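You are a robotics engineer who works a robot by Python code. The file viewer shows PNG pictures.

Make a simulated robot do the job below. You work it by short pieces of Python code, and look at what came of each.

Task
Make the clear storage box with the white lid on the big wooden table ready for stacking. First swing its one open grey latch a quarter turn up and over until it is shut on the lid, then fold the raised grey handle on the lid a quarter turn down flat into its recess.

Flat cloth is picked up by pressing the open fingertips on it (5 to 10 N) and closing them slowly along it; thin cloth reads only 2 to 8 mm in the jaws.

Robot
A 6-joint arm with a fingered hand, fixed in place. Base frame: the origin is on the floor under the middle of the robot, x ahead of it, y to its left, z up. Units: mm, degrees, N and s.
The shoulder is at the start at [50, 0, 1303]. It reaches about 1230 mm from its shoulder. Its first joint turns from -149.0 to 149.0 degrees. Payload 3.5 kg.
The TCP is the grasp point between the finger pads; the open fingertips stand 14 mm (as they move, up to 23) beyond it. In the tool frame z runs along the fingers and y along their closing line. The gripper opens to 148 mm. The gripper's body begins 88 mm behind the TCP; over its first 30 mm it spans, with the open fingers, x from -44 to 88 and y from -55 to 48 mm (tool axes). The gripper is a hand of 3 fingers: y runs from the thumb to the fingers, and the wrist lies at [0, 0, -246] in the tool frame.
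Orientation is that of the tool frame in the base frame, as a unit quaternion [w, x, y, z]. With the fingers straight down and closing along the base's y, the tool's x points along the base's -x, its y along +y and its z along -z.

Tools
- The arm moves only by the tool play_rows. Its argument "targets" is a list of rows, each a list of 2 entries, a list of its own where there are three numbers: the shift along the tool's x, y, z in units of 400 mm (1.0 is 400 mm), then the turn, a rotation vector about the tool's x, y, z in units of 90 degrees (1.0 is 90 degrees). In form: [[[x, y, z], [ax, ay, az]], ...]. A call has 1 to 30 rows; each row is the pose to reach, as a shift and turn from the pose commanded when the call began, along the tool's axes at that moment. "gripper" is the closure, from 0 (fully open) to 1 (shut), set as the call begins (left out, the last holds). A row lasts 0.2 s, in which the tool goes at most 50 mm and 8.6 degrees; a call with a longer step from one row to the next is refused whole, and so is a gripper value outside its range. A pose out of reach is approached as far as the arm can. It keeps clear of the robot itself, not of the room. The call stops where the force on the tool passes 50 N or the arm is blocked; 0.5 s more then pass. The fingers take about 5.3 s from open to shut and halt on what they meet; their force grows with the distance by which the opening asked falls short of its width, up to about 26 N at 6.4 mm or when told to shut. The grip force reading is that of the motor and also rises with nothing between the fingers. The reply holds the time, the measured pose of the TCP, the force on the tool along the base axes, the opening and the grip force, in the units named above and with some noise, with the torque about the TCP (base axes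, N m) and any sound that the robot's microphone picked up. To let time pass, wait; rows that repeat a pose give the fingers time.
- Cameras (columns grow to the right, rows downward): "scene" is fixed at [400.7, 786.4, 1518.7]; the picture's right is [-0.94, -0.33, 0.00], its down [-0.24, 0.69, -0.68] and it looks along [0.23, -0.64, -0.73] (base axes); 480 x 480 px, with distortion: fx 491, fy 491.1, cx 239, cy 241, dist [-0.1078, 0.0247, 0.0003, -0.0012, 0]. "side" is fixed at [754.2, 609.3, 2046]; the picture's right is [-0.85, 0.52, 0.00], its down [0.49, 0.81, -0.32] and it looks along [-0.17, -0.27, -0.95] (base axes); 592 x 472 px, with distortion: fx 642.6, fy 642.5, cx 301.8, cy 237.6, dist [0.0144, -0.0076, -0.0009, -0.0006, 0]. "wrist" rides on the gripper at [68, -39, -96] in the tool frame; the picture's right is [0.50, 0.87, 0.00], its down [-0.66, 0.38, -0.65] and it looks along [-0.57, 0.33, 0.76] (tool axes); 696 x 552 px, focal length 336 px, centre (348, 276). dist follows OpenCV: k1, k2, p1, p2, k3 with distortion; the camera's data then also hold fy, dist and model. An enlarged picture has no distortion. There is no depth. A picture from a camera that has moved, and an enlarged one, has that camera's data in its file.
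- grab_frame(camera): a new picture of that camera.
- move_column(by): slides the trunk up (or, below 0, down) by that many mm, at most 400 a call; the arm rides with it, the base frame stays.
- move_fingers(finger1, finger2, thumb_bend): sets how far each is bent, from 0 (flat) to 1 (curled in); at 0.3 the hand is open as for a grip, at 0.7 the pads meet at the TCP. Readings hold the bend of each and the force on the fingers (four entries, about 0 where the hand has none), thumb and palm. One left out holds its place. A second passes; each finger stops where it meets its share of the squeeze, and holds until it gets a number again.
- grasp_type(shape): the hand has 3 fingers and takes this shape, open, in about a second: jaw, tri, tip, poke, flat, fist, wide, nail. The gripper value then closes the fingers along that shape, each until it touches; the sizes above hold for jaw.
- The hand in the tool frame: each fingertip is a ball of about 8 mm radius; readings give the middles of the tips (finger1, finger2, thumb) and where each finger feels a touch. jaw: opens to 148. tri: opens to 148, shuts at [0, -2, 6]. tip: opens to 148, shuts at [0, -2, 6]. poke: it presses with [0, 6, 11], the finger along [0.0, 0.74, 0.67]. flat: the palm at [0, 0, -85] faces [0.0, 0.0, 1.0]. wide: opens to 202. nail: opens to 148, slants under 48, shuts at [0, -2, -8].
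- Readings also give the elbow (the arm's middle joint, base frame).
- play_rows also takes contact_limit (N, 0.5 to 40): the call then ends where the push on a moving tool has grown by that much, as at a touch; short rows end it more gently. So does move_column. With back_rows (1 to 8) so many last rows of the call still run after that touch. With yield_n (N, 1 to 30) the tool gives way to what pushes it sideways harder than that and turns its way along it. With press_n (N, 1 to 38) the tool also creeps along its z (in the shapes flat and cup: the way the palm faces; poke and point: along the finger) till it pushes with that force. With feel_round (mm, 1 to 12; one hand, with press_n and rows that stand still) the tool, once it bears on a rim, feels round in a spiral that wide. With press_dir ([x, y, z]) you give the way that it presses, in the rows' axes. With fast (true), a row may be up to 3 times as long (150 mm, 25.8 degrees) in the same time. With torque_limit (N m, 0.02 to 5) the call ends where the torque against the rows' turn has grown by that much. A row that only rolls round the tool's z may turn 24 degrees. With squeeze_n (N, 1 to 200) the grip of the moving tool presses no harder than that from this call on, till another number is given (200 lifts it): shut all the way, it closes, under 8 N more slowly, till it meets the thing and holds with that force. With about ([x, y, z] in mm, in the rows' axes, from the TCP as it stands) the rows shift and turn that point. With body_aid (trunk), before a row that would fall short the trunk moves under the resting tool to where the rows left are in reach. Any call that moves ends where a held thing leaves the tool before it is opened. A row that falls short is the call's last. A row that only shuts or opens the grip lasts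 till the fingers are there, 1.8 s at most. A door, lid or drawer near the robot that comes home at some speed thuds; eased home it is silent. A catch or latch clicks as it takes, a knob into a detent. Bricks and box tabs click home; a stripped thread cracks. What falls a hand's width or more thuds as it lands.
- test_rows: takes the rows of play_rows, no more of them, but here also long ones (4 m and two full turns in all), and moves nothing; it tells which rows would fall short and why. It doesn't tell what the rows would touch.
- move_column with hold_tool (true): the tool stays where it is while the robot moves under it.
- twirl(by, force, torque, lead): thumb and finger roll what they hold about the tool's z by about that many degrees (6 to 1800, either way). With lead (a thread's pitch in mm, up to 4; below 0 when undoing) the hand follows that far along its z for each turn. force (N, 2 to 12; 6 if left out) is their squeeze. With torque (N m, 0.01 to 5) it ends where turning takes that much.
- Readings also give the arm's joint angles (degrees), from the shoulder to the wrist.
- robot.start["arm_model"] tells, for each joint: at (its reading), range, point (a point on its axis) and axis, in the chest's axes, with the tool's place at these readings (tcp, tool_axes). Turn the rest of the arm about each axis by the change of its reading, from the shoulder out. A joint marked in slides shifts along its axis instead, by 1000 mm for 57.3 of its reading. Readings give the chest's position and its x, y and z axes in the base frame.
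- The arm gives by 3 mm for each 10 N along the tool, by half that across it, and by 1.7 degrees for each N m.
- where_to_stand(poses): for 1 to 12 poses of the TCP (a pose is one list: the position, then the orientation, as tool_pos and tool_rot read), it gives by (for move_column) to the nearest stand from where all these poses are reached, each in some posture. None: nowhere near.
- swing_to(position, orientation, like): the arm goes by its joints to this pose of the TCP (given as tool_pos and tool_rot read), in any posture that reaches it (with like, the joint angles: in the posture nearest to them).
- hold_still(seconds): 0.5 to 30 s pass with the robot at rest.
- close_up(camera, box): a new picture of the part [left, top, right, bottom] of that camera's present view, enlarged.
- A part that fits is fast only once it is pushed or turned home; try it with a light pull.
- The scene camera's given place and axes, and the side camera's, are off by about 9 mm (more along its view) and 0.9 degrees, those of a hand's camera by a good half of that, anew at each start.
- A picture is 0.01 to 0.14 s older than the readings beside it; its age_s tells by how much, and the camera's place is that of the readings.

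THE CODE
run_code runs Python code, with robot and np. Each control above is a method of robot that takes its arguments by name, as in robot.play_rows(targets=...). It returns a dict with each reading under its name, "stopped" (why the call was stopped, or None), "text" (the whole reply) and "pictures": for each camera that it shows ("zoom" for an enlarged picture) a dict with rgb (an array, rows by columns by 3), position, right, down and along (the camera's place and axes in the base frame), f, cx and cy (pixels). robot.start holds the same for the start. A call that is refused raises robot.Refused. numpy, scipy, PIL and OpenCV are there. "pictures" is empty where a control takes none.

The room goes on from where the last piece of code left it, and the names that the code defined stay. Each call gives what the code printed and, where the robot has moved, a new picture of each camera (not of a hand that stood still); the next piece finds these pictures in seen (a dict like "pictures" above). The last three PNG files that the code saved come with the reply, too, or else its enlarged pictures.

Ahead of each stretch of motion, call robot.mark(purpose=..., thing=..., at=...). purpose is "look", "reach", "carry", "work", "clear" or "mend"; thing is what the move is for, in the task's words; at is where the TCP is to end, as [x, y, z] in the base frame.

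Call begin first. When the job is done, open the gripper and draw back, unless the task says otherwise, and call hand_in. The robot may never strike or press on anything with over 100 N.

Request:
begin()

```text
The code runs in /workdir/runs/start0.
time_s: 0.0
tool_pos: [637.6, -33.5, 1057.3]
tool_rot: [0.001, 0.0, 1.0, -0.001]
force: [-0.1, 0.3, 0.1]
moment: [-0.02, -0.01, -0.03]
opening: 147.9
grip_force: 0.1
shape: jaw
bend: [0.3, 0.3, 0.3]
finger forces: [0.0, 0.0, 0.0, 0.0, 0.1, 0.0]
fingertips: [[71.1, 40.4, 5.7], [-70.5, 40.5, 6.1], [0.0, -82.3, 5.9]]
joint angles: [3.2, 0.0, 2.6, 5.9, 0.0, -89.9, -93.1]
elbow: [535.3, -25.3, 1304.0]
trunk travel left (down, up): [-818.0, 152.0]
chest position: [-0.8, 1.4, 1303.9]
chest axes: [[1.0, 0.0, 0.0], [0.0, 1.0, 0.0], [0.0, 0.0, 1.0]]
at 0 s; pictures: scene, wrist, side
```

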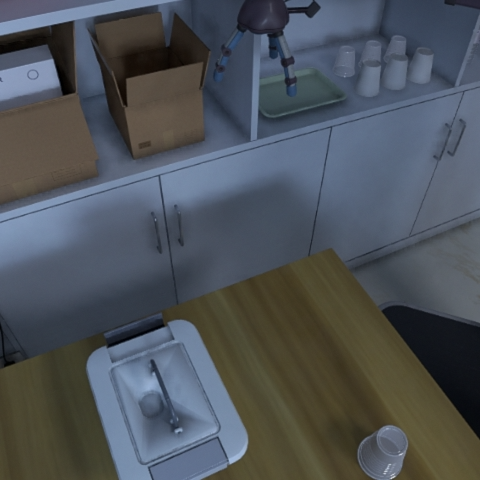

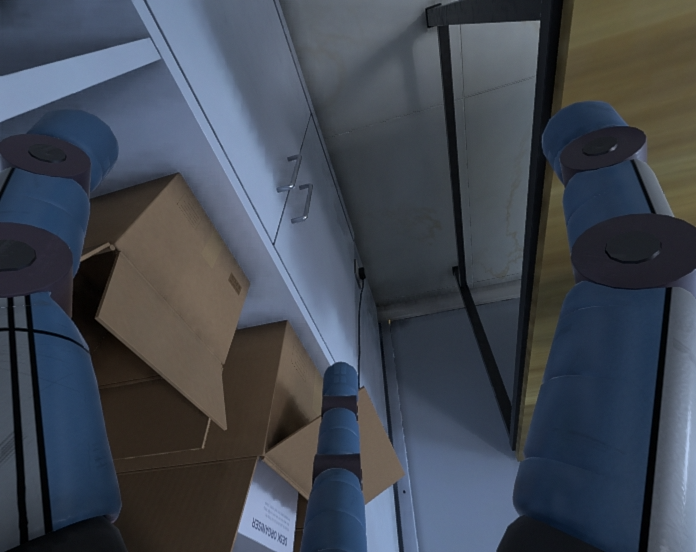

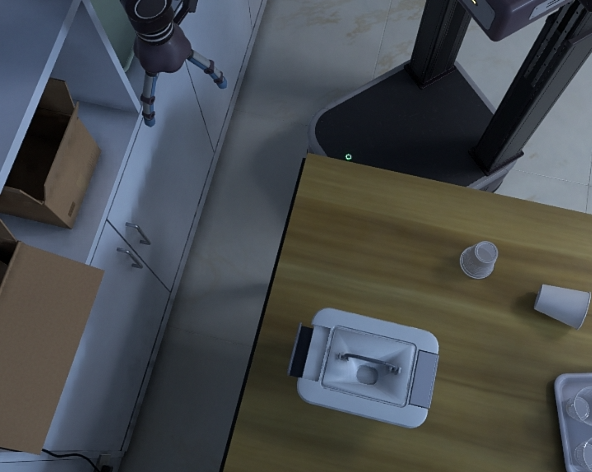

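```python
import numpy as np, cv2
from PIL import Image
print(robot.start.keys())
print(robot.start['arm_model'])
for k,p in robot.start['pictures'].items():
    print(k,{a:b for a,b in p.items() if a!='rgb'})
z1=robot.close_up(camera='scene',box=[70,300,250,480])
z2=robot.close_up(camera='side',box=[275,290,455,440])
for i,z in enumerate((z1,z2)):
    p=z['pictures']['zoom']
    print({a:b for a,b in p.items() if a!='rgb'},p['rgb'].shape)
    Image.fromarray(p['rgb']).save(f'z{i}.png')
```

```text
dict_keys(['stopped', 'text', 'time_s', 'tool_pos', 'tool_rot', 'force', 'moment', 'opening', 'grip_force', 'shape', 'bend', 'finger forces', 'fingertips', 'joint angles', 'elbow', 'trunk travel left (down, up)', 'chest position', 'chest axes', 'pictures', 'arm_model'])
{'at': [3.16, 0.0, 2.59, 5.86, -0.02, -89.93, -93.15], 'range': [[-147.0, 147.0], [0.0, 0.0], [0.0, 16.0], [0.0, 16.0], [-164.0, 164.0], [-115.0, 115.0], [-172.0, 172.0]], 'point': [[50.0, -0.1, -109.9], [50.0, -0.1, 0.1], [414.7, -20.2, 0.1], [536.7, -27.0, 0.1], [536.7, -27.0, 0.1], [636.6, -32.5, 0.1], [636.7, -32.5, -64.9]], 'axis': [[0.0, 0.0, -1.0], [0.0, 0.0, 0.0], [0.9985, -0.0552, 0.0], [0.9985, -0.0552, 0.0], [0.9985, -0.0552, 0.0], [-0.0552, -0.9985, 0.0003], [0.0011, -0.0003, -1.0]], 'slides': [False, False, True, True, False, False, False], 'tcp': [636.9, -32.5, -245.6], 'tool_axes': [[-1.0, 0.0003, -0.0011], [0.0003, 1.0, -0.0003], [0.0011, -0.0003, -1.0]]}
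scene {'position': array([ 400.7,  786.4, 1518.7]), 'right': array([-0.9429, -0.3331,  0.    ]), 'down': array([-0.2445,  0.6922, -0.679 ]), 'along': array([ 0.2262, -0.6402, -0.7341]), 'f': 491.0, 'cx': 239.0, 'cy': 241.0, 'fy': 491.1, 'dist': array([-0.1078,  0.0247,  0.0003, -0.0012,  0.    ]), 'model': 'radial', 'age_s': 0.104}
wrist {'position': array([ 567. ,  -72. , 1152.7]), 'right': array([-0.4992,  0.8665, -0.0019]), 'down': array([0.6548, 0.3788, 0.654 ]), 'along': array([ 0.5674,  0.3252, -0.7564]), 'f': 335.6, 'cx': 348.0, 'cy': 276.0, 'age_s': 0.018}
side {'position': array([ 754.2,  609.3, 2046. ]), 'right': array([-0.8546,  0.5192,  0.    ]), 'down': array([ 0.4917,  0.8093, -0.3213]), 'along': array([-0.1668, -0.2746, -0.947 ]), 'f': 642.6, 'cx': 301.8, 'cy': 237.6, 'fy': 642.5, 'dist': array([ 0.0144, -0.0076, -0.0009, -0.0006,  0.    ]), 'model': 'radial', 'age_s': 0.075}
{'position': array([ 400.7,  786.4, 1518.7]), 'right': array([-0.9429, -0.3331,  0.    ]), 'down': array([-0.2445,  0.6922, -0.679 ]), 'along': array([ 0.2262, -0.6402, -0.7341]), 'f': 1248.3, 'cx': 448.0, 'cy': -150.3, 'age_s': 0.104} (480, 480, 3)
{'position': array([ 754.2,  609.3, 2046. ]), 'right': array([-0.8546,  0.5192,  0.    ]), 'down': array([ 0.4917,  0.8093, -0.3213]), 'along': array([-0.1668, -0.2746, -0.947 ]), 'f': 2041.4, 'cx': 95.1, 'cy': -166.7, 'age_s': 0.075} (476, 592, 3)
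at 0 s; pictures: z0.png, z1.png
```

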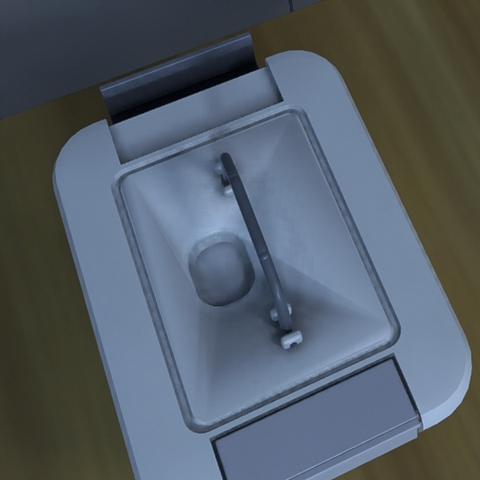

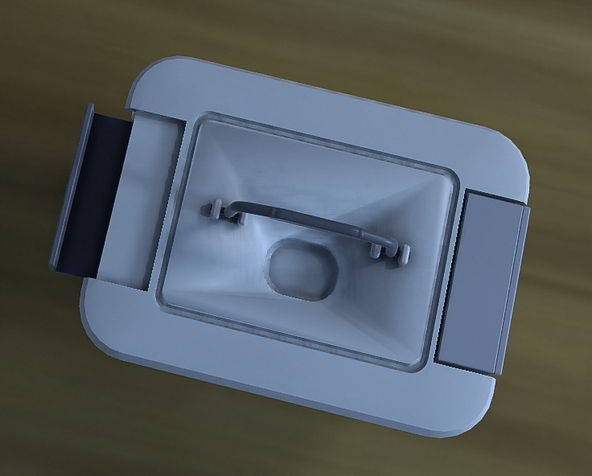

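```python
Z={}
def zoom(name,cam,box,scale=2):
    z=robot.close_up(camera=cam,box=box)
    p=dict(z['pictures']['zoom'])
    im=p['rgb'].astype(float)
    im=(255*(np.clip(im/np.percentile(im,99.7),0,1))**0.7).astype(np.uint8)
    im=cv2.resize(im,None,fx=scale,fy=scale,interpolation=cv2.INTER_CUBIC)
    p['rgb']=im; p['f']=p['f']*scale; p['cx']=(p['cx']+0.5)*scale-0.5; p['cy']=(p['cy']+0.5)*scale-0.5
    Z[name]=p
    Image.fromarray(im).save(name+'.png')
    return p
zoom('a1','scene',[90,295,190,395])
zoom('a2','side',[275,310,375,390])
zoom('a3','side',[355,335,455,415])
for k in Z: print(k,{a:b for a,b in Z[k].items() if a in('f','cx','cy')},Z[k]['rgb'].shape)
Z['z0']=z1['pictures']['zoom'];Z['z1']=z2['pictures']['zoom']
```

```text
a1 {'f': 4580.4, 'cx': 1417.5, 'cy': -504.5} (960, 960, 3)
a2 {'f': 7607.6, 'cx': 317.5, 'cy': -854.3} (952, 1184, 3)
a3 {'f': 7607.6, 'cx': -629.1, 'cy': -1150.3} (952, 1184, 3)
at 0 s; pictures: a1.png, a2.png, a3.png
```

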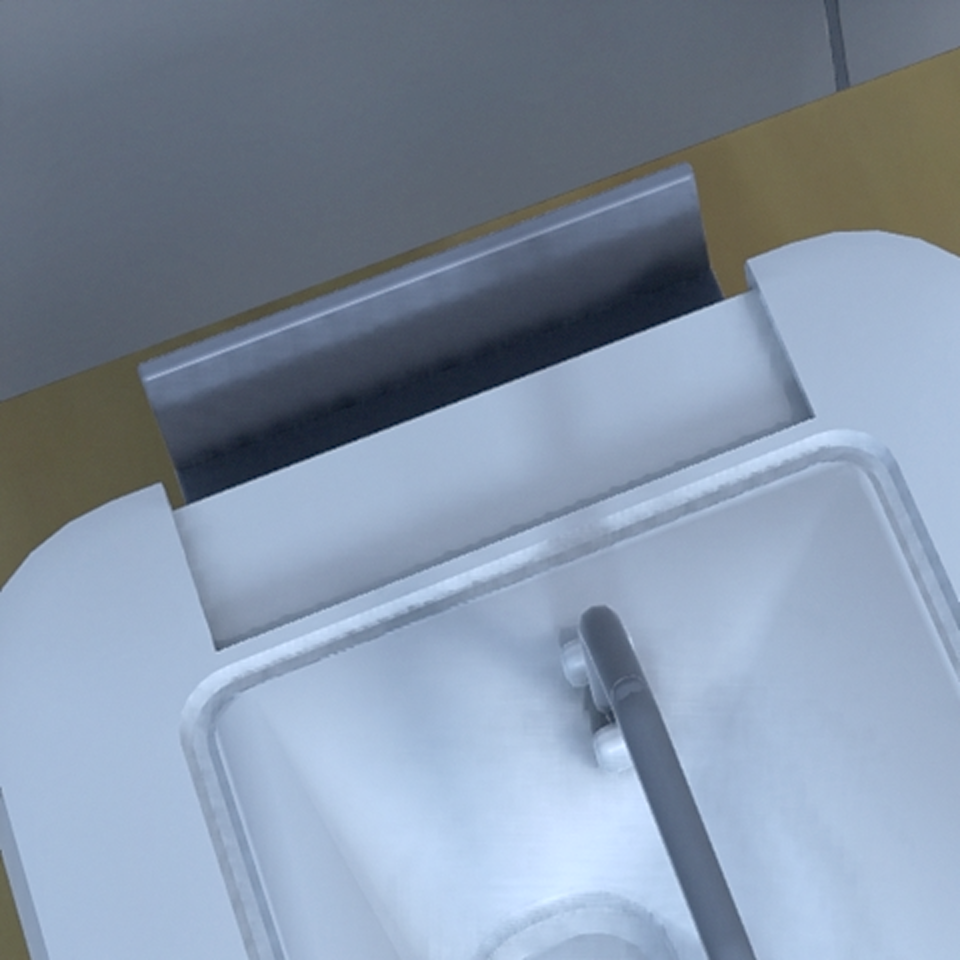

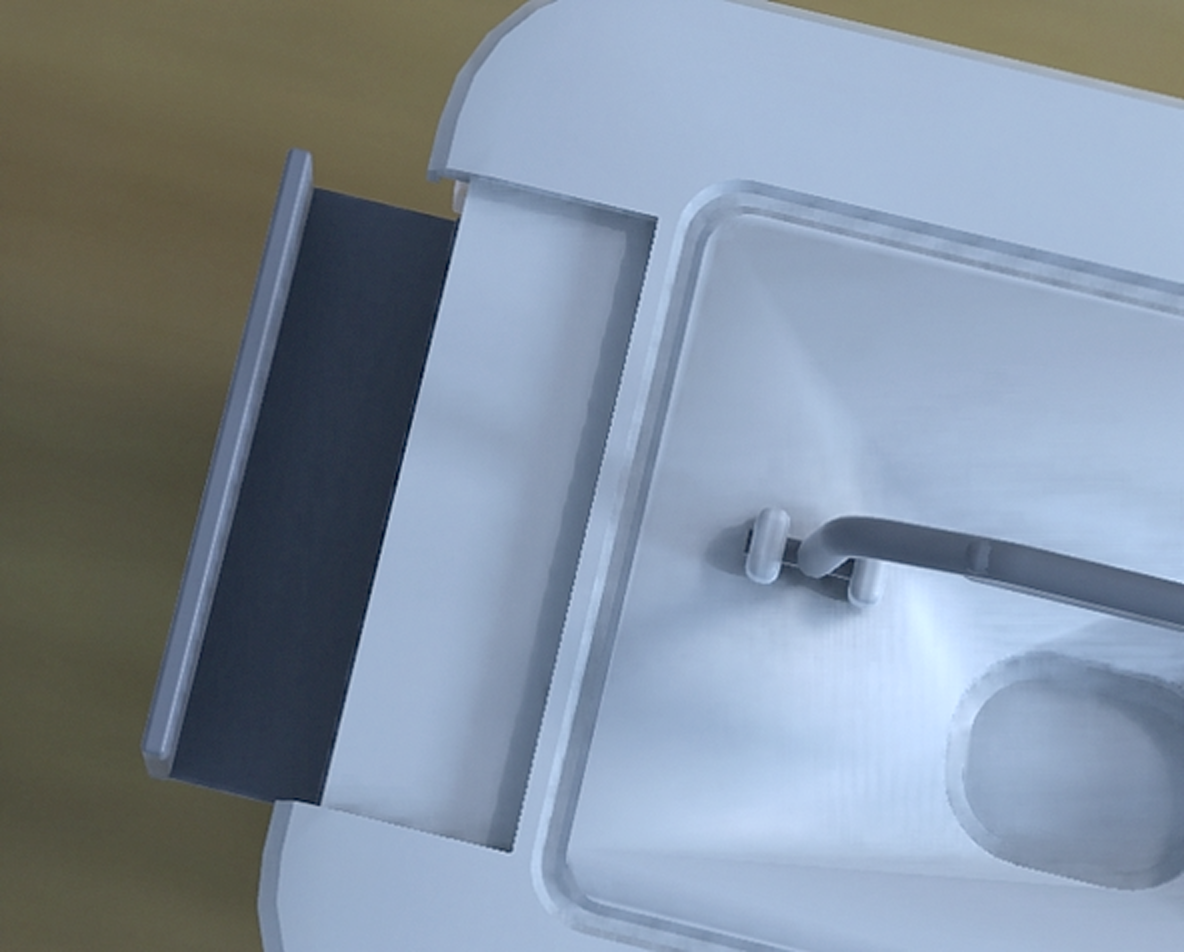

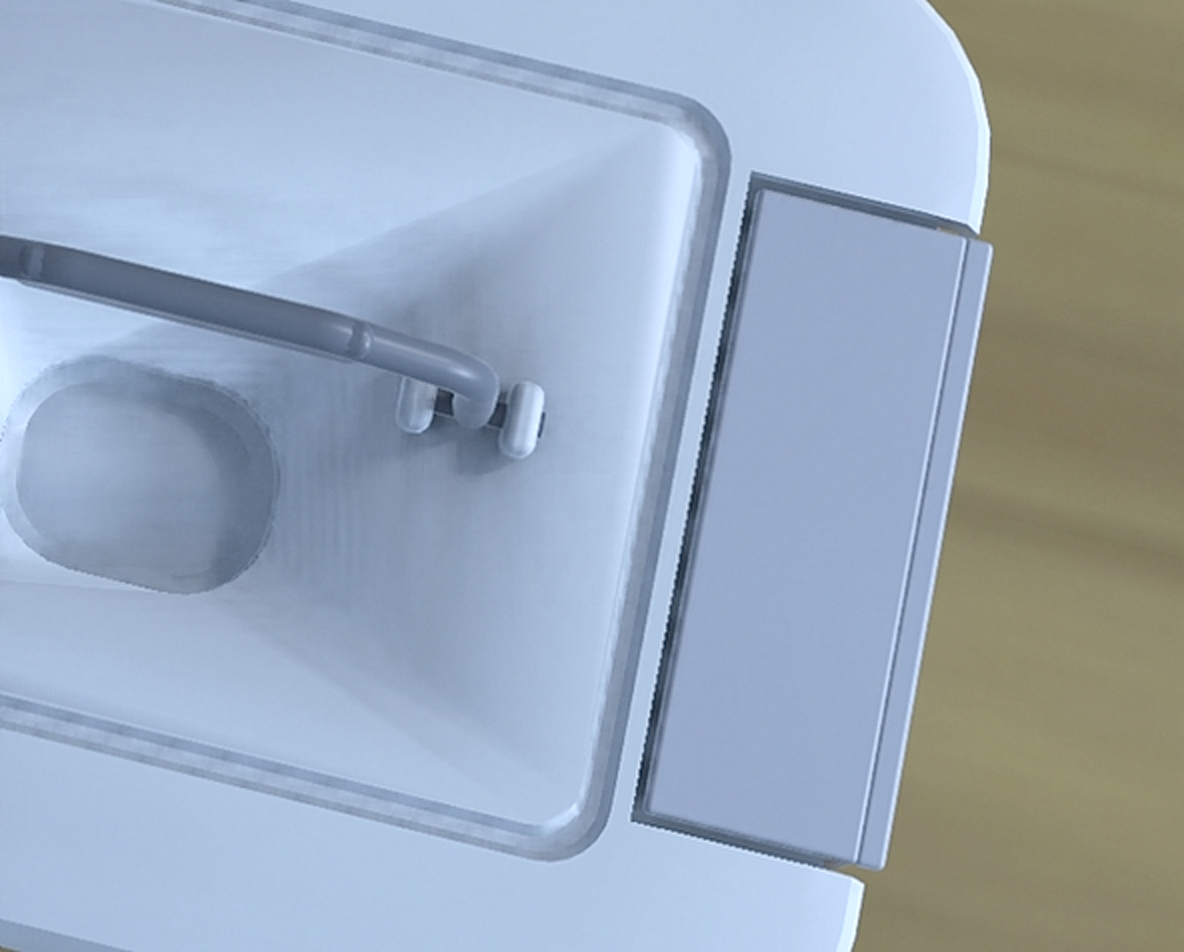

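```python
zoom('a4','scene',[140,380,240,480])
zoom('a5','scene',[205,0,325,120])
zoom('a6','side',[120,30,245,130])
def ray(p,u,v):
    d=p['right']*(u-p['cx'])/p['f']+p['down']*(v-p['cy'])/p['f']+p['along']
    if 'dist' in p:
        K=np.array([[p['f'],0,p['cx']],[0,p['fy'],p['cy']],[0,0,1]])
        x,y=cv2.undistortPoints(np.array([[[u,v]]],float),K,p['dist'])[0,0]
        d=p['right']*x+p['down']*y+p['along']
    return np.array(p['position'],float),d/np.linalg.norm(d)
def tri(*obs):
    A=np.zeros((3,3));b=np.zeros(3);rs=[]
    for n,u,v in obs:
        o,d=ray(Z[n],u,v);M=np.eye(3)-np.outer(d,d);A+=M;b+=M@o;rs.append((o,M))
    x=np.linalg.solve(A,b)
    return x,[round(float(np.linalg.norm(M@(x-o))),1) for o,M in rs]
def proj(p,X):
    d=np.array(X)-p['position'];z=d@p['along']
    return np.array([p['cx']+p['f']*(d@p['right'])/z,p['cy']+p['f']*(d@p['down'])/z])
np.set_printoptions(precision=1,suppress=True)
pts={'latch tip R':(('a1',690,168),('a2',300,151)),
'latch tip L':(('a1',141,369),('a2',153,752)),
'latch inner R':(('a1',710,268),('a2',315,188)),
'latch inner L':(('a1',178,470),('a2',170,777)),
'notch in R':(('a1',815,418),('a2',658,217)),
'notch in L':(('a1',217,651),('a2',512,853)),
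'notch out R':(('a1',749,260),('a2',445,170)),
'notch out L':(('a1',161,483),('a2',290,801)),
'floor out R':(('a1',757,290),('a2',469,183)),
'floor out L':(('a1',174,510),('a2',322,805)),
}
for k,o in pts.items(): print(k,*tri(*o))
```

```text
latch tip R [645.1 422.3 907.3] [9.2, 9.2]
latch tip L [708.6 487.1 910.3] [7.6, 7.6]
latch inner R [643.6 424.3 882.2] [9.3, 9.3]
latch inner L [707.2 488.6 883.9] [7.6, 7.6]
notch in R [605.1 459.9 912.2] [9.5, 9.5]
notch in L [671.5 527.3 914.9] [7.7, 7.7]
notch out R [628.1 436.3 909.4] [9.0, 9.0]
notch out L [695.1 503.8 911.1] [7.7, 7.7]
floor out R [625.6 439.4 906.5] [8.9, 8.9]
floor out L [691.4 506.7 910.1] [7.8, 7.8]
at 0 s; pictures: a4.png, a5.png, a6.png
```

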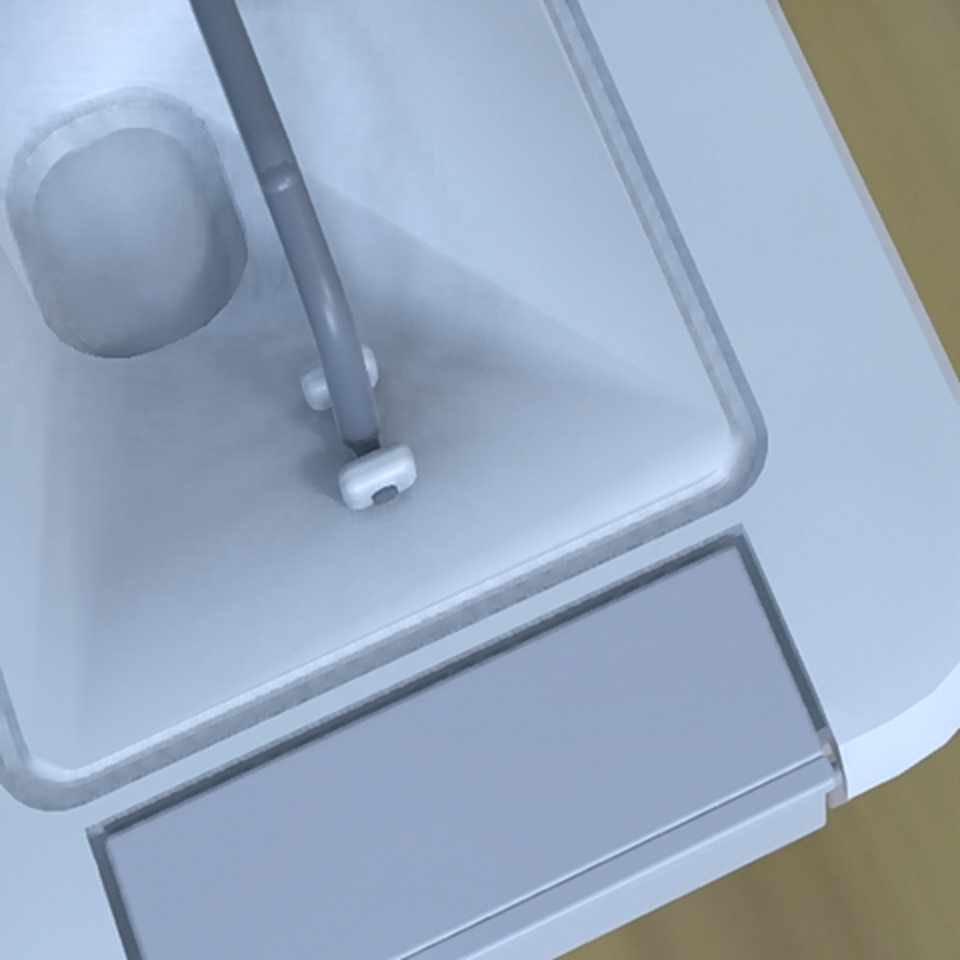

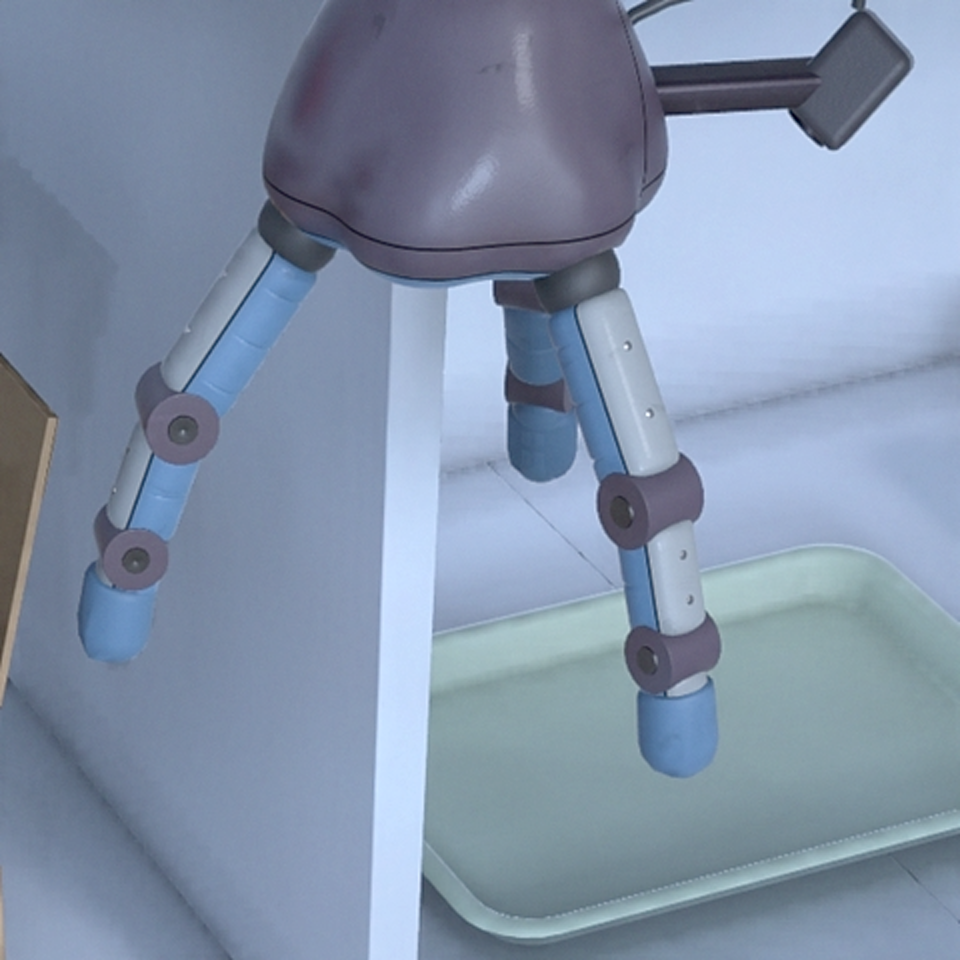

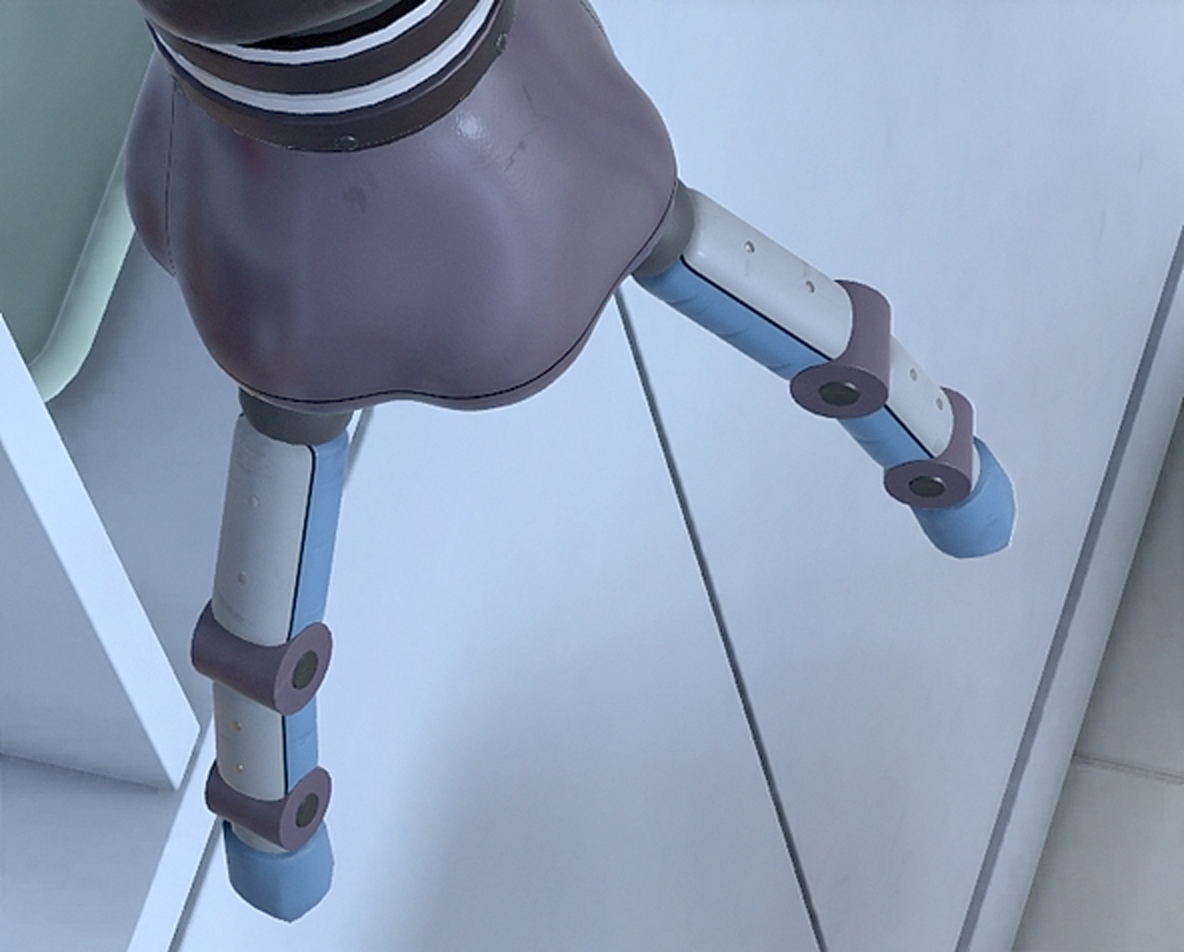

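```python
from scipy.spatial.transform import Rotation as Rot
from scipy.optimize import least_squares
def Rq(q): return Rot.from_quat([q[1],q[2],q[3],q[0]])
CAM={'a1':'scene','a4':'scene','a5':'scene','z0':'scene','a2':'side','a3':'side','a6':'side','z1':'side'}
s=robot.start
tips=[np.array(s['tool_pos'])+Rq(s['tool_rot']).apply(t) for t in s['fingertips']]
known=[(tips[0],('a5',678,738)),(tips[1],('a5',115,628)),(tips[2],('a5',543,448)),(tips[0],('a6',968,510)),(tips[1],('a6',281,868))]
pts.update({'n2 in R':(('a4',741,524),('a3',751,171)),'n2 in L':(('a4',86,829),('a3',631,821)),
'l2 tip R':(('a4',735,546),('a3',762,190)),'l2 tip L':(('a4',105,838),('a3',648,811)),
'l2 seam R':(('a4',825,753),('a3',966,238)),
'l2 out R':(('a4',835,778),('a3',992,245)),
'h ring2':(('a4',281,180),('a3',358,340)),'h ring1':(('a1',627,690),('a2',980,558)),
'lug2 out':(('a4',377,472),('a3',522,419)),'lug2 in':(('a4',339,372),('a3',417,396)),
})
level=[['notch in R','notch in L','notch out R','notch out L','n2 in R','n2 in L'],['latch tip R','latch tip L'],['l2 tip R','l2 tip L','l2 seam R']]
def adj(p,c):
    q=dict(p);R=Rot.from_rotvec(np.radians(c[3:]))
    q['position']=np.array(p['position'])+c[:3]
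    for a in('right','down','along'): q[a]=R.apply(p[a])
    return q
def bundle():
    names=list(pts)
    x0=np.r_[np.zeros(12),np.concatenate([tri(*pts[k])[0] for k in names])]
    def res(x):
        c={'scene':x[:6],'side':x[6:12]};P=dict(zip(names,x[12:].reshape(-1,3)))
        A={n:adj(Z[n],c[CAM[n]]) for n in CAM}
        r=[]
        for k in c: r+=list(c[k][:3]/6)+list(c[k][3:]/0.55)
        def e(X,o,sig):
            p=A[o[0]];d=np.linalg.norm(X-p['position'])
            return list((proj(p,X)-o[1:])*d/p['f']/sig)
        for X,o in known: r+=e(X,o,1.0)
        for k in names:
            for o in pts[k]: r+=e(P[k],o,0.5)
        for L in level:
            z=np.array([P[k][2] for k in L]);r+=list((z-z.mean())/0.4)
        return np.array(r)
    so=least_squares(res,x0)
    return so,dict(zip(names,so.x[12:].reshape(-1,3)))
so,P=bundle()
print(so.x[:12],so.cost)
cov=np.linalg.inv(so.jac.T@so.jac);print(np.sqrt(np.diag(cov))[12:15])
for k in P: print(k,P[k])
```

```text
[-7.  -2.3 -0.3  0.3  0.7  0.2  3.5 -0.9 -7.3  0.  -0.7 -0.2] 8.116772712784982
[1.9 1.8 3. ]
latch tip R [653.  409.1 861.3]
latch tip L [720.3 476.1 861.4]
latch inner R [651.7 410.6 833. ]
latch inner L [719.  477.5 832.3]
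notch in R [611.5 447.3 863.3]
notch in L [681.9 517.6 863.3]
notch out R [635.2 423.5 863.1]
notch out L [706.1 493.8 863. ]
floor out R [632.7 426.5 859.2]
floor out L [702.5 496.4 860.3]
n2 in R [495.8 563.6 863.2]
n2 in L [566.2 633.8 863.2]
l2 tip R [495.7 566.7 862.7]
l2 tip L [563.2 633.9 862.8]
l2 seam R [473.3 589.1 862.7]
l2 out R [470.7 592.  863.2]
h ring2 [568.7 555.4 906.8]
h ring1 [603.4 521.  908.6]
lug2 out [547.6 576.4 868.1]
lug2 in [559.1 565.  868.1]
at 0 s; pictures: none, as the robot has not moved
```

```python
cc={'scene':so.x[:6],'side':so.x[6:12]}
C=np.mean([P[k] for k in('notch in R','notch in L','n2 in R','n2 in L')],0)
U=(P['notch in R']+P['notch in L']-P['n2 in R']-P['n2 in L']);U[2]=0;U/=np.linalg.norm(U)
W=np.array([0,0,1.]);V=np.cross(W,U)
B=np.array([U,V,W])
print(C,U*100,V*100)
for k in P: print(k,B@(P[k]-C))
def onplane(n,u,v,axis,val,cam=None):
    p=adj(Z[n],cc[cam or CAM[n]]) if (cam or n in CAM) else Z[n]
    o,d=ray(p,u,v);o=B@(o-C);d=B@d
    return o+d*(val-o[axis])/d[axis]
print('shut latch lower corner',onplane('a4',826,824,1,-47.5), onplane('a4',828,790,1,-47.5))
print('lid skirt',onplane('a4',838,742,1,-50),onplane('a4',847,800,1,-50))
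print('open latch outer bottom',onplane('a2',150,775,1,47.5),onplane('a2',142,750,1,47.5),onplane('a2',166,756,1,47.5))
print('pin',onplane('a4',385,494,1,0))
zoom('a7','scene',[125,345,215,445]);CAM['a7']='scene'
zoom('a8','side',[320,325,420,405]);CAM['a8']='side'
zoom('a9','scene',[180,380,280,480]);CAM['a9']='scene'
```

```text
[588.9 540.6 863.2] [ 70.5 -70.9   0. ] [70.9 70.5 -0. ]
latch tip R [138.4 -47.3  -1.9]
latch tip L [138.5  47.7  -1.8]
latch inner R [136.4 -47.2 -30.3]
latch inner L [136.5  47.7 -31. ]
notch in R [ 82.1 -49.8   0. ]
notch in L [82.  49.8  0.1]
notch out R [115.6 -49.7  -0.1]
notch out L [115.9  50.1  -0.2]
floor out R [111.8 -49.4  -4. ]
floor out L [111.4  49.4  -2.9]
n2 in R [-82.  -49.7  -0. ]
n2 in L [-82.1  49.7  -0. ]
l2 tip R [-84.3 -47.5  -0.5]
l2 tip L [-84.2  47.7  -0.5]
l2 seam R [-115.9  -47.6   -0.5]
l2 out R [-119.8  -47.5   -0. ]
h ring2 [-24.7  -3.8  43.5]
h ring1 [24.1 -3.5 45.4]
lug2 out [-54.5  -3.9   4.9]
lug2 in [-38.3  -3.8   4.9]
shut latch lower corner [-115.9  -47.5  -31.5] [-117.   -47.5  -13.4]
lid skirt [-115.1  -50.    -1.6] [-118.   -50.   -18.2]
open latch outer bottom [140.1  47.5 -39. ] [140.3  47.5  -5. ] [136.5  47.5  -5.1]
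pin [-83.9   0.   71.7]
at 0 s; pictures: a7.png, a8.png, a9.png
```

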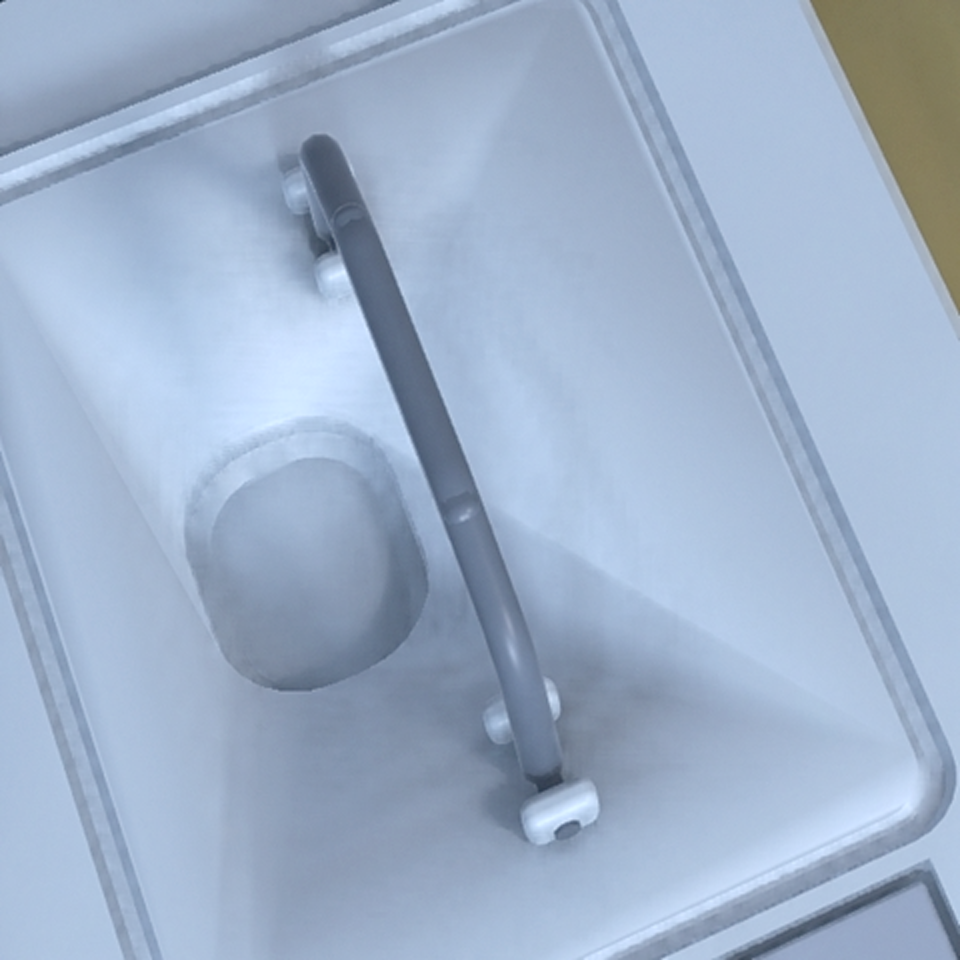

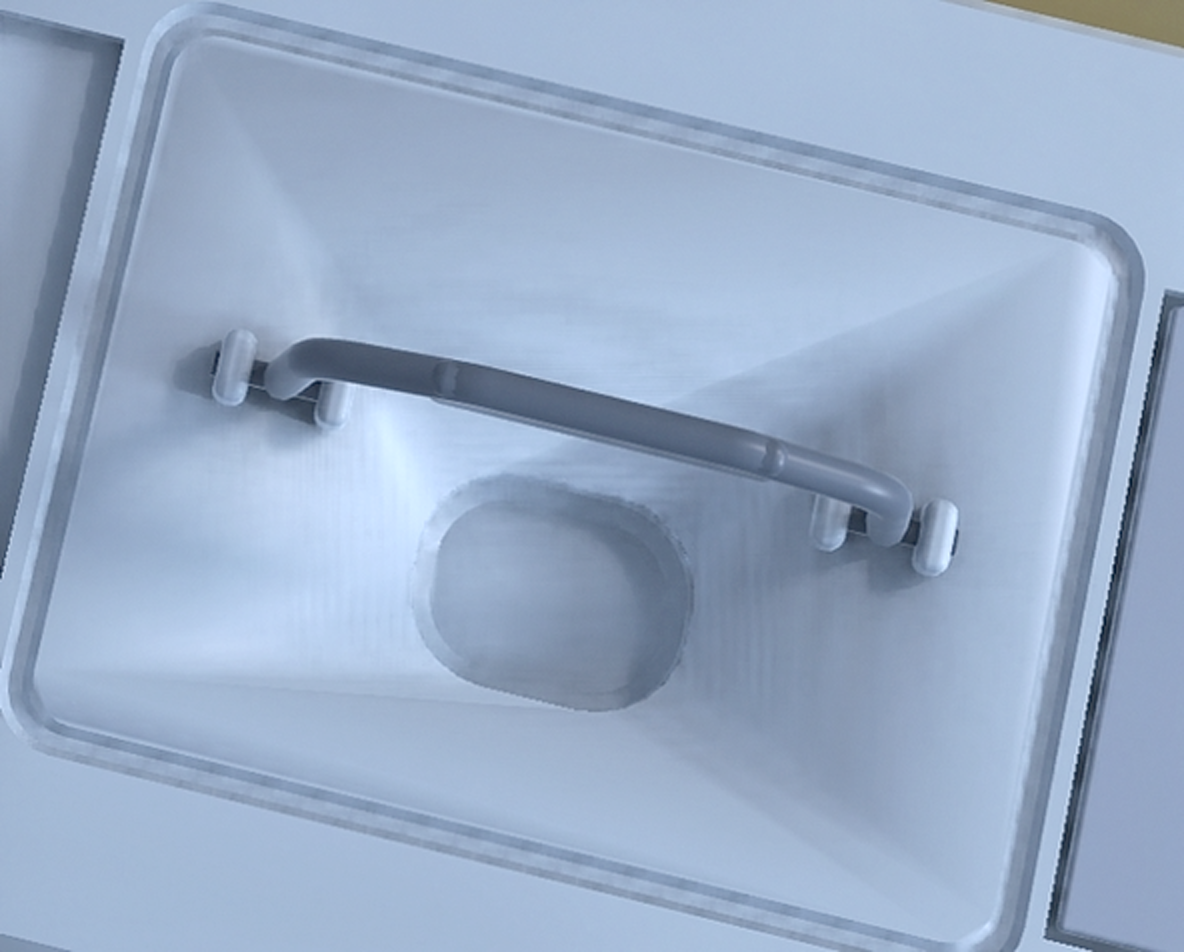

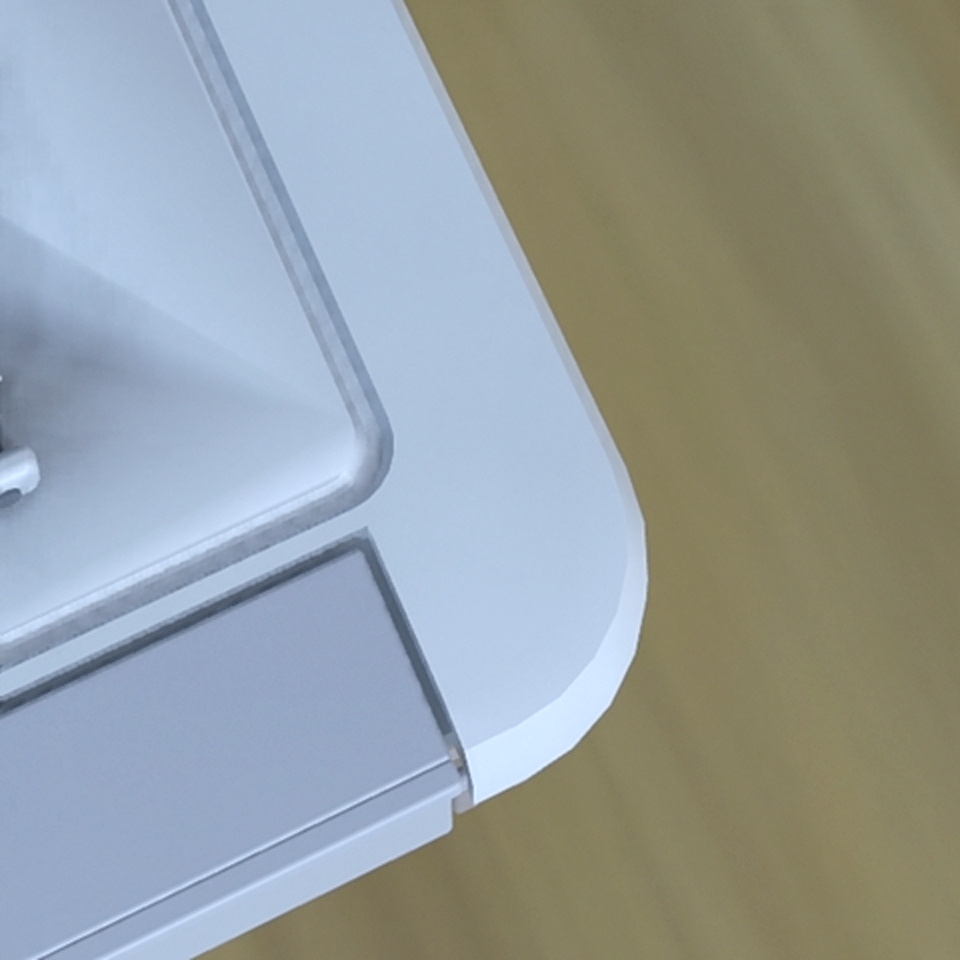

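```python
def tri2(*obs):
    A=np.zeros((3,3));b=np.zeros(3);rs=[]
    for n,u,v in obs:
        p=adj(Z[n],cc[CAM[n]]) if n in CAM else Z[n]
        o,d=ray(p,u,v);M=np.eye(3)-np.outer(d,d);A+=M;b+=M@o;rs.append((o,M))
    x=np.linalg.solve(A,b)
    return B@(x-C),[round(float(np.linalg.norm(M@(x-o))),1) for o,M in rs]
print('oval outer',tri2(('a7',305,554),('a8',553,593)))
print('oval inner',tri2(('a7',312,575),('a8',551,600)))
print('pin end',tri2(('a7',567,830),('a8',956,542)))
print('recess corner',tri2(('a7',945,812),('a8',1128,232)))
for q in [(600,85),(600,100),(600,122),(500,838),(500,862),(85,350),(110,350),(1085,600),(1055,600)]:
    print(q,onplane('a8',*q,2,0))
for q in [(410,585),(695,605),(575,478),(535,703)]:
    print('oval',q,onplane('a8',*q,2,0))
print(onplane('a9',452,829,0,-120),onplane('a9',455,793,0,-120))
Z['s0']=robot.start['pictures']['scene'];Z['d0']=robot.start['pictures']['side'];CAM['s0']='scene';CAM['d0']='side'
print('table corner',tri2(('s0',331,249),('d0',307,154)))
def Rtool(ydir):
    y=np.array(ydir,float);y/=np.linalg.norm(y);z=np.array([0,0,-1.]);x=np.cross(y,z)
    return Rot.from_matrix(np.c_[x,y,z])
def q_of(R):
    x,y,z,w=R.as_quat();return [w,x,y,z]
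def bx(u,v,z): return C+B.T@np.array([u,v,z],float)
print(robot.where_to_stand(poses=[list(bx(165,0,0))+q_of(Rtool(-U)),list(bx(95,0,14))+q_of(Rtool(-U)),list(bx(0,-20,45))+q_of(Rtool(V)),list(bx(0,40,20))+q_of(Rtool(V))])['text'])
```

```text
oval outer (array([-0.2, 17.1, -1.5]), [0.1, 0.1])
oval inner (array([-0.5, 17.2, -8.5]), [0.1, 0.1])
pin end (array([-57.6,  -3.9,   3.9]), [0.2, 0.2])
recess corner (array([-75.3, -56.2,  -3.2]), [1.5, 1.5])
(600, 85) [  8.8 -60.3   0. ]
(600, 100) [  8.3 -58.    0. ]
(600, 122) [  7.6 -54.7   0. ]
(500, 838) [ 0.2 54.5  0. ]
(500, 862) [-0.6 58.   0. ]
(85, 350) [77.1 -1.8  0. ]
(110, 350) [73.4 -2.7  0. ]
(1085, 600) [-78.6  -0.8   0. ]
(1055, 600) [-74.2   0.3   0. ]
oval (410, 585) [21.2 21.1  0. ]
oval (695, 605) [-21.4  13.9   0. ]
oval (575, 478) [ 0.2 -0.5  0. ]
oval (535, 703) [-0.8 33.9  0. ]
[-120.   -45.8  -16.9] [-120.   -46.4   -2.2]
table corner (array([ 220.3, -438.5, -118.3]), [0.2, 0.2])
by: None
at 0 s; pictures: scene, wrist, side
```

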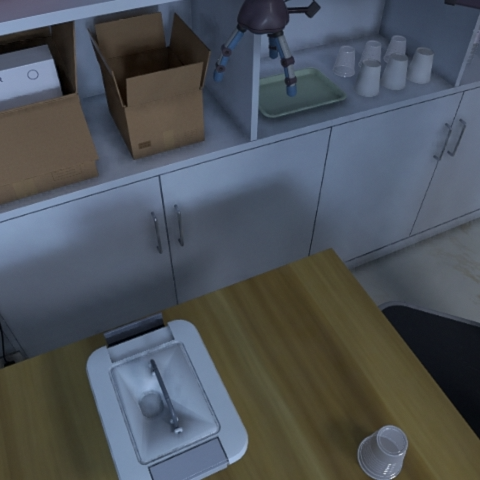

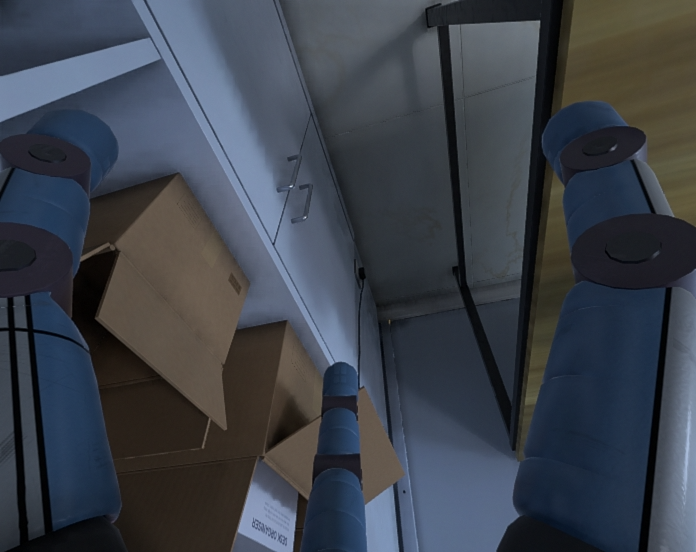

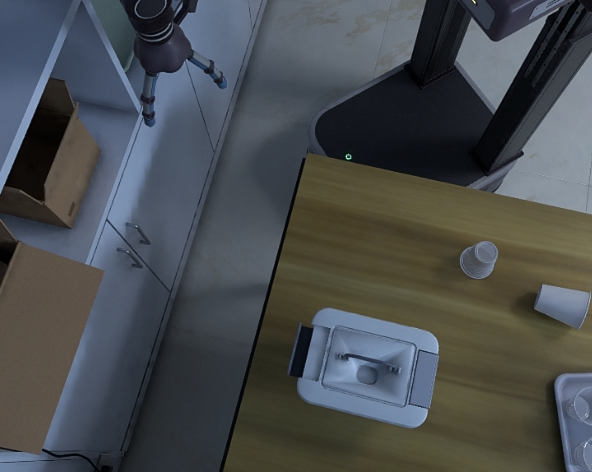

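```python
for ps in [list(bx(165,0,0))+q_of(Rtool(-U)),list(bx(95,0,14))+q_of(Rtool(-U)),list(bx(0,-20,45))+q_of(Rtool(V)),list(bx(0,40,20))+q_of(Rtool(V))]:
    print(np.array(ps),robot.where_to_stand(poses=[[float(a) for a in ps]])['text'])
for dz in (10,20,30,50,80,120,200,-30,-60):
    print(dz,robot.test_rows(targets=[[[0,0,dz/400],[0,0,0]]])['text'])
```

```text
[705.3 423.6 863.2   0.   -0.4   0.9   0. ] by: None
[655.9 473.2 877.2   0.   -0.4   0.9   0. ] by: None
[574.7 526.4 908.2   0.    0.4   0.9   0. ] by: None
[617.2 568.8 883.2   0.    0.4   0.9   0. ] by: None
10 would fall short: row 1 (row 1: the arm can't take that pose from this posture; short by 10.0 mm and 0.0 degrees; no clear posture reaches the last pose from here; with body_aid the robot looks for a place from which the rows are in reach)
fingertips at the last pose, as now bent (base frame): [[566.0, 9.0, 1041.0], [708.0, 8.0, 1041.0], [637.0, -115.0, 1041.0]]
20 would fall short: row 1 (row 1: the arm can't take that pose from this posture; short by 20.0 mm and 0.0 degrees; no clear posture reaches the last pose from here; with body_aid the robot looks for a place from which the rows are in reach)
fingertips at the last pose, as now bent (base frame): [[566.0, 9.0, 1031.0], [708.0, 8.0, 1031.0], [637.0, -115.0, 1031.0]]
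30 would fall short: row 1 (row 1: the arm can't take that pose from this posture; short by 30.0 mm and 0.0 degrees; no clear posture reaches the last pose from here; with body_aid the robot looks for a place from which the rows are in reach)
fingertips at the last pose, as now bent (base frame): [[566.0, 9.0, 1021.0], [708.0, 8.0, 1021.0], [637.0, -115.0, 1021.0]]
50 would fall short: row 1 (row 1: the arm can't take that pose from this posture; short by 49.0 mm and 0.0 degrees; the last pose is in reach with the trunk moved by -50.0 mm; with body_aid the robot looks for a place from which the rows are in reach)
fingertips at the last pose, as now bent (base frame): [[566.0, 9.0, 1001.0], [708.0, 8.0, 1001.0], [637.0, -115.0, 1001.0]]
80 would fall short: row 1 (row 1: the arm can't take that pose from this posture; short by 79.0 mm and 0.0 degrees; no clear posture reaches the last pose from here; with body_aid the robot looks for a place from which the rows are in reach)
fingertips at the last pose, as now bent (base frame): [[566.0, 8.0, 971.0], [708.0, 8.0, 971.0], [637.0, -115.0, 971.0]]
120 would fall short: row 1 (row 1: the arm can't take that pose from this posture; short by 119.0 mm and 0.0 degrees; no clear posture reaches the last pose from here; with body_aid the robot looks for a place from which the rows are in reach)
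fingertips at the last pose, as now bent (base frame): [[566.0, 8.0, 931.0], [708.0, 8.0, 931.0], [637.0, -115.0, 931.0]]
200 would fall short: row 1 (row 1: the arm can't take that pose from this posture; short by 199.0 mm and 0.0 degrees; the last pose is in reach with the trunk moved by -200.0 mm; with body_aid the robot looks for a place from which the rows are in reach)
fingertips at the last pose, as now bent (base frame): [[566.0, 8.0, 851.0], [708.0, 8.0, 851.0], [637.0, -115.0, 851.0]]
-30 would fall short: row 1 (row 1: the arm can't take that pose from this posture; short by 30.0 mm and 0.0 degrees; no clear posture reaches the last pose from here; with body_aid the robot looks for a place from which the rows are in reach)
fingertips at the last pose, as now bent (base frame): [[566.0, 9.0, 1081.0], [708.0, 8.0, 1081.0], [637.0, -114.0, 1081.0]]
-60 would fall short: row 1 (row 1: the arm can't take that pose from this posture; short by 60.0 mm and 0.0 degrees; no clear posture reaches the last pose from here; with body_aid the robot looks for a place from which the rows are in reach)
fingertips at the last pose, as now bent (base frame): [[566.0, 9.0, 1111.0], [708.0, 9.0, 1111.0], [637.0, -114.0, 1111.0]]
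at 0 s; pictures: scene, wrist, side
```

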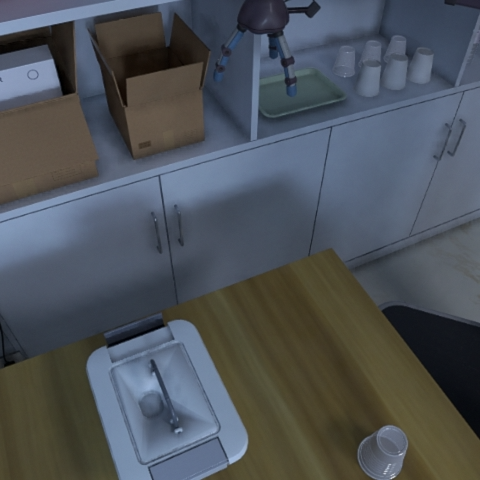

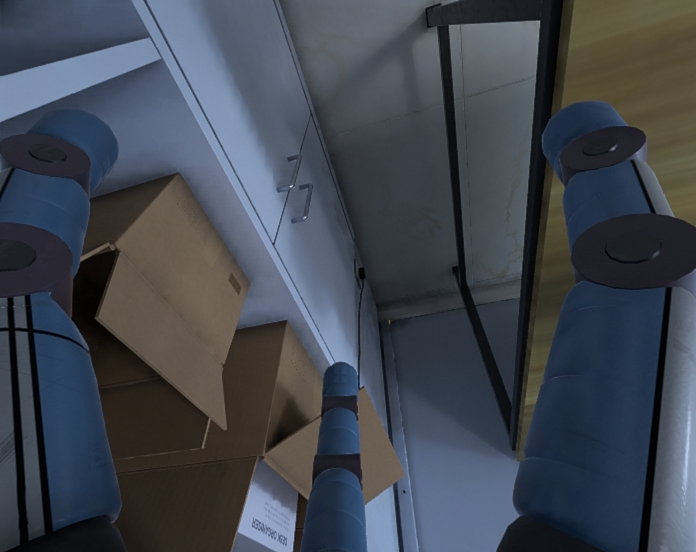

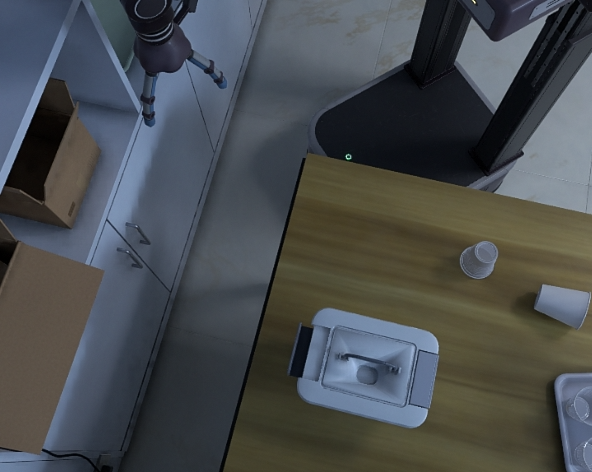

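```python
robot.mark(purpose='reach',thing='open grey latch',at=[float(a) for a in bx(156,0,-4)])
r=robot.grasp_type(shape='poke')
print(r['text'])
zoom('b1','scene',[205,0,325,120]);CAM['b1']='scene'
zoom('b2','side',[110,10,235,110]);CAM['b2']='side'
```

```text
time_s: 1.6
tool_pos: [637.6, -33.5, 1057.3]
tool_rot: [0.001, 0.0, 1.0, -0.001]
force: [0.3, 0.3, 0.3]
moment: [-0.03, -0.01, -0.01]
opening: 0.0
grip_force: 0.1
shape: poke
bend: [0.78, 0.78, 0.92]
finger forces: [0.1, 0.0, 0.0, 0.0, 0.0, 0.0]
fingertips: [[15.5, 7.7, -30.3], [-15.3, 8.8, -29.6], [-0.6, 3.1, 4.6]]
joint angles: [3.2, 0.0, 2.6, 5.9, 0.0, -89.9, -93.1]
elbow: [535.3, -25.3, 1304.0]
trunk travel left (down, up): [-818.0, 152.0]
chest position: [-0.8, 1.4, 1303.9]
chest axes: [[1.0, 0.0, 0.0], [0.0, 1.0, 0.0], [0.0, 0.0, 1.0]]
at 2 s; pictures: scene, wrist, side, b1.png, b2.png
```

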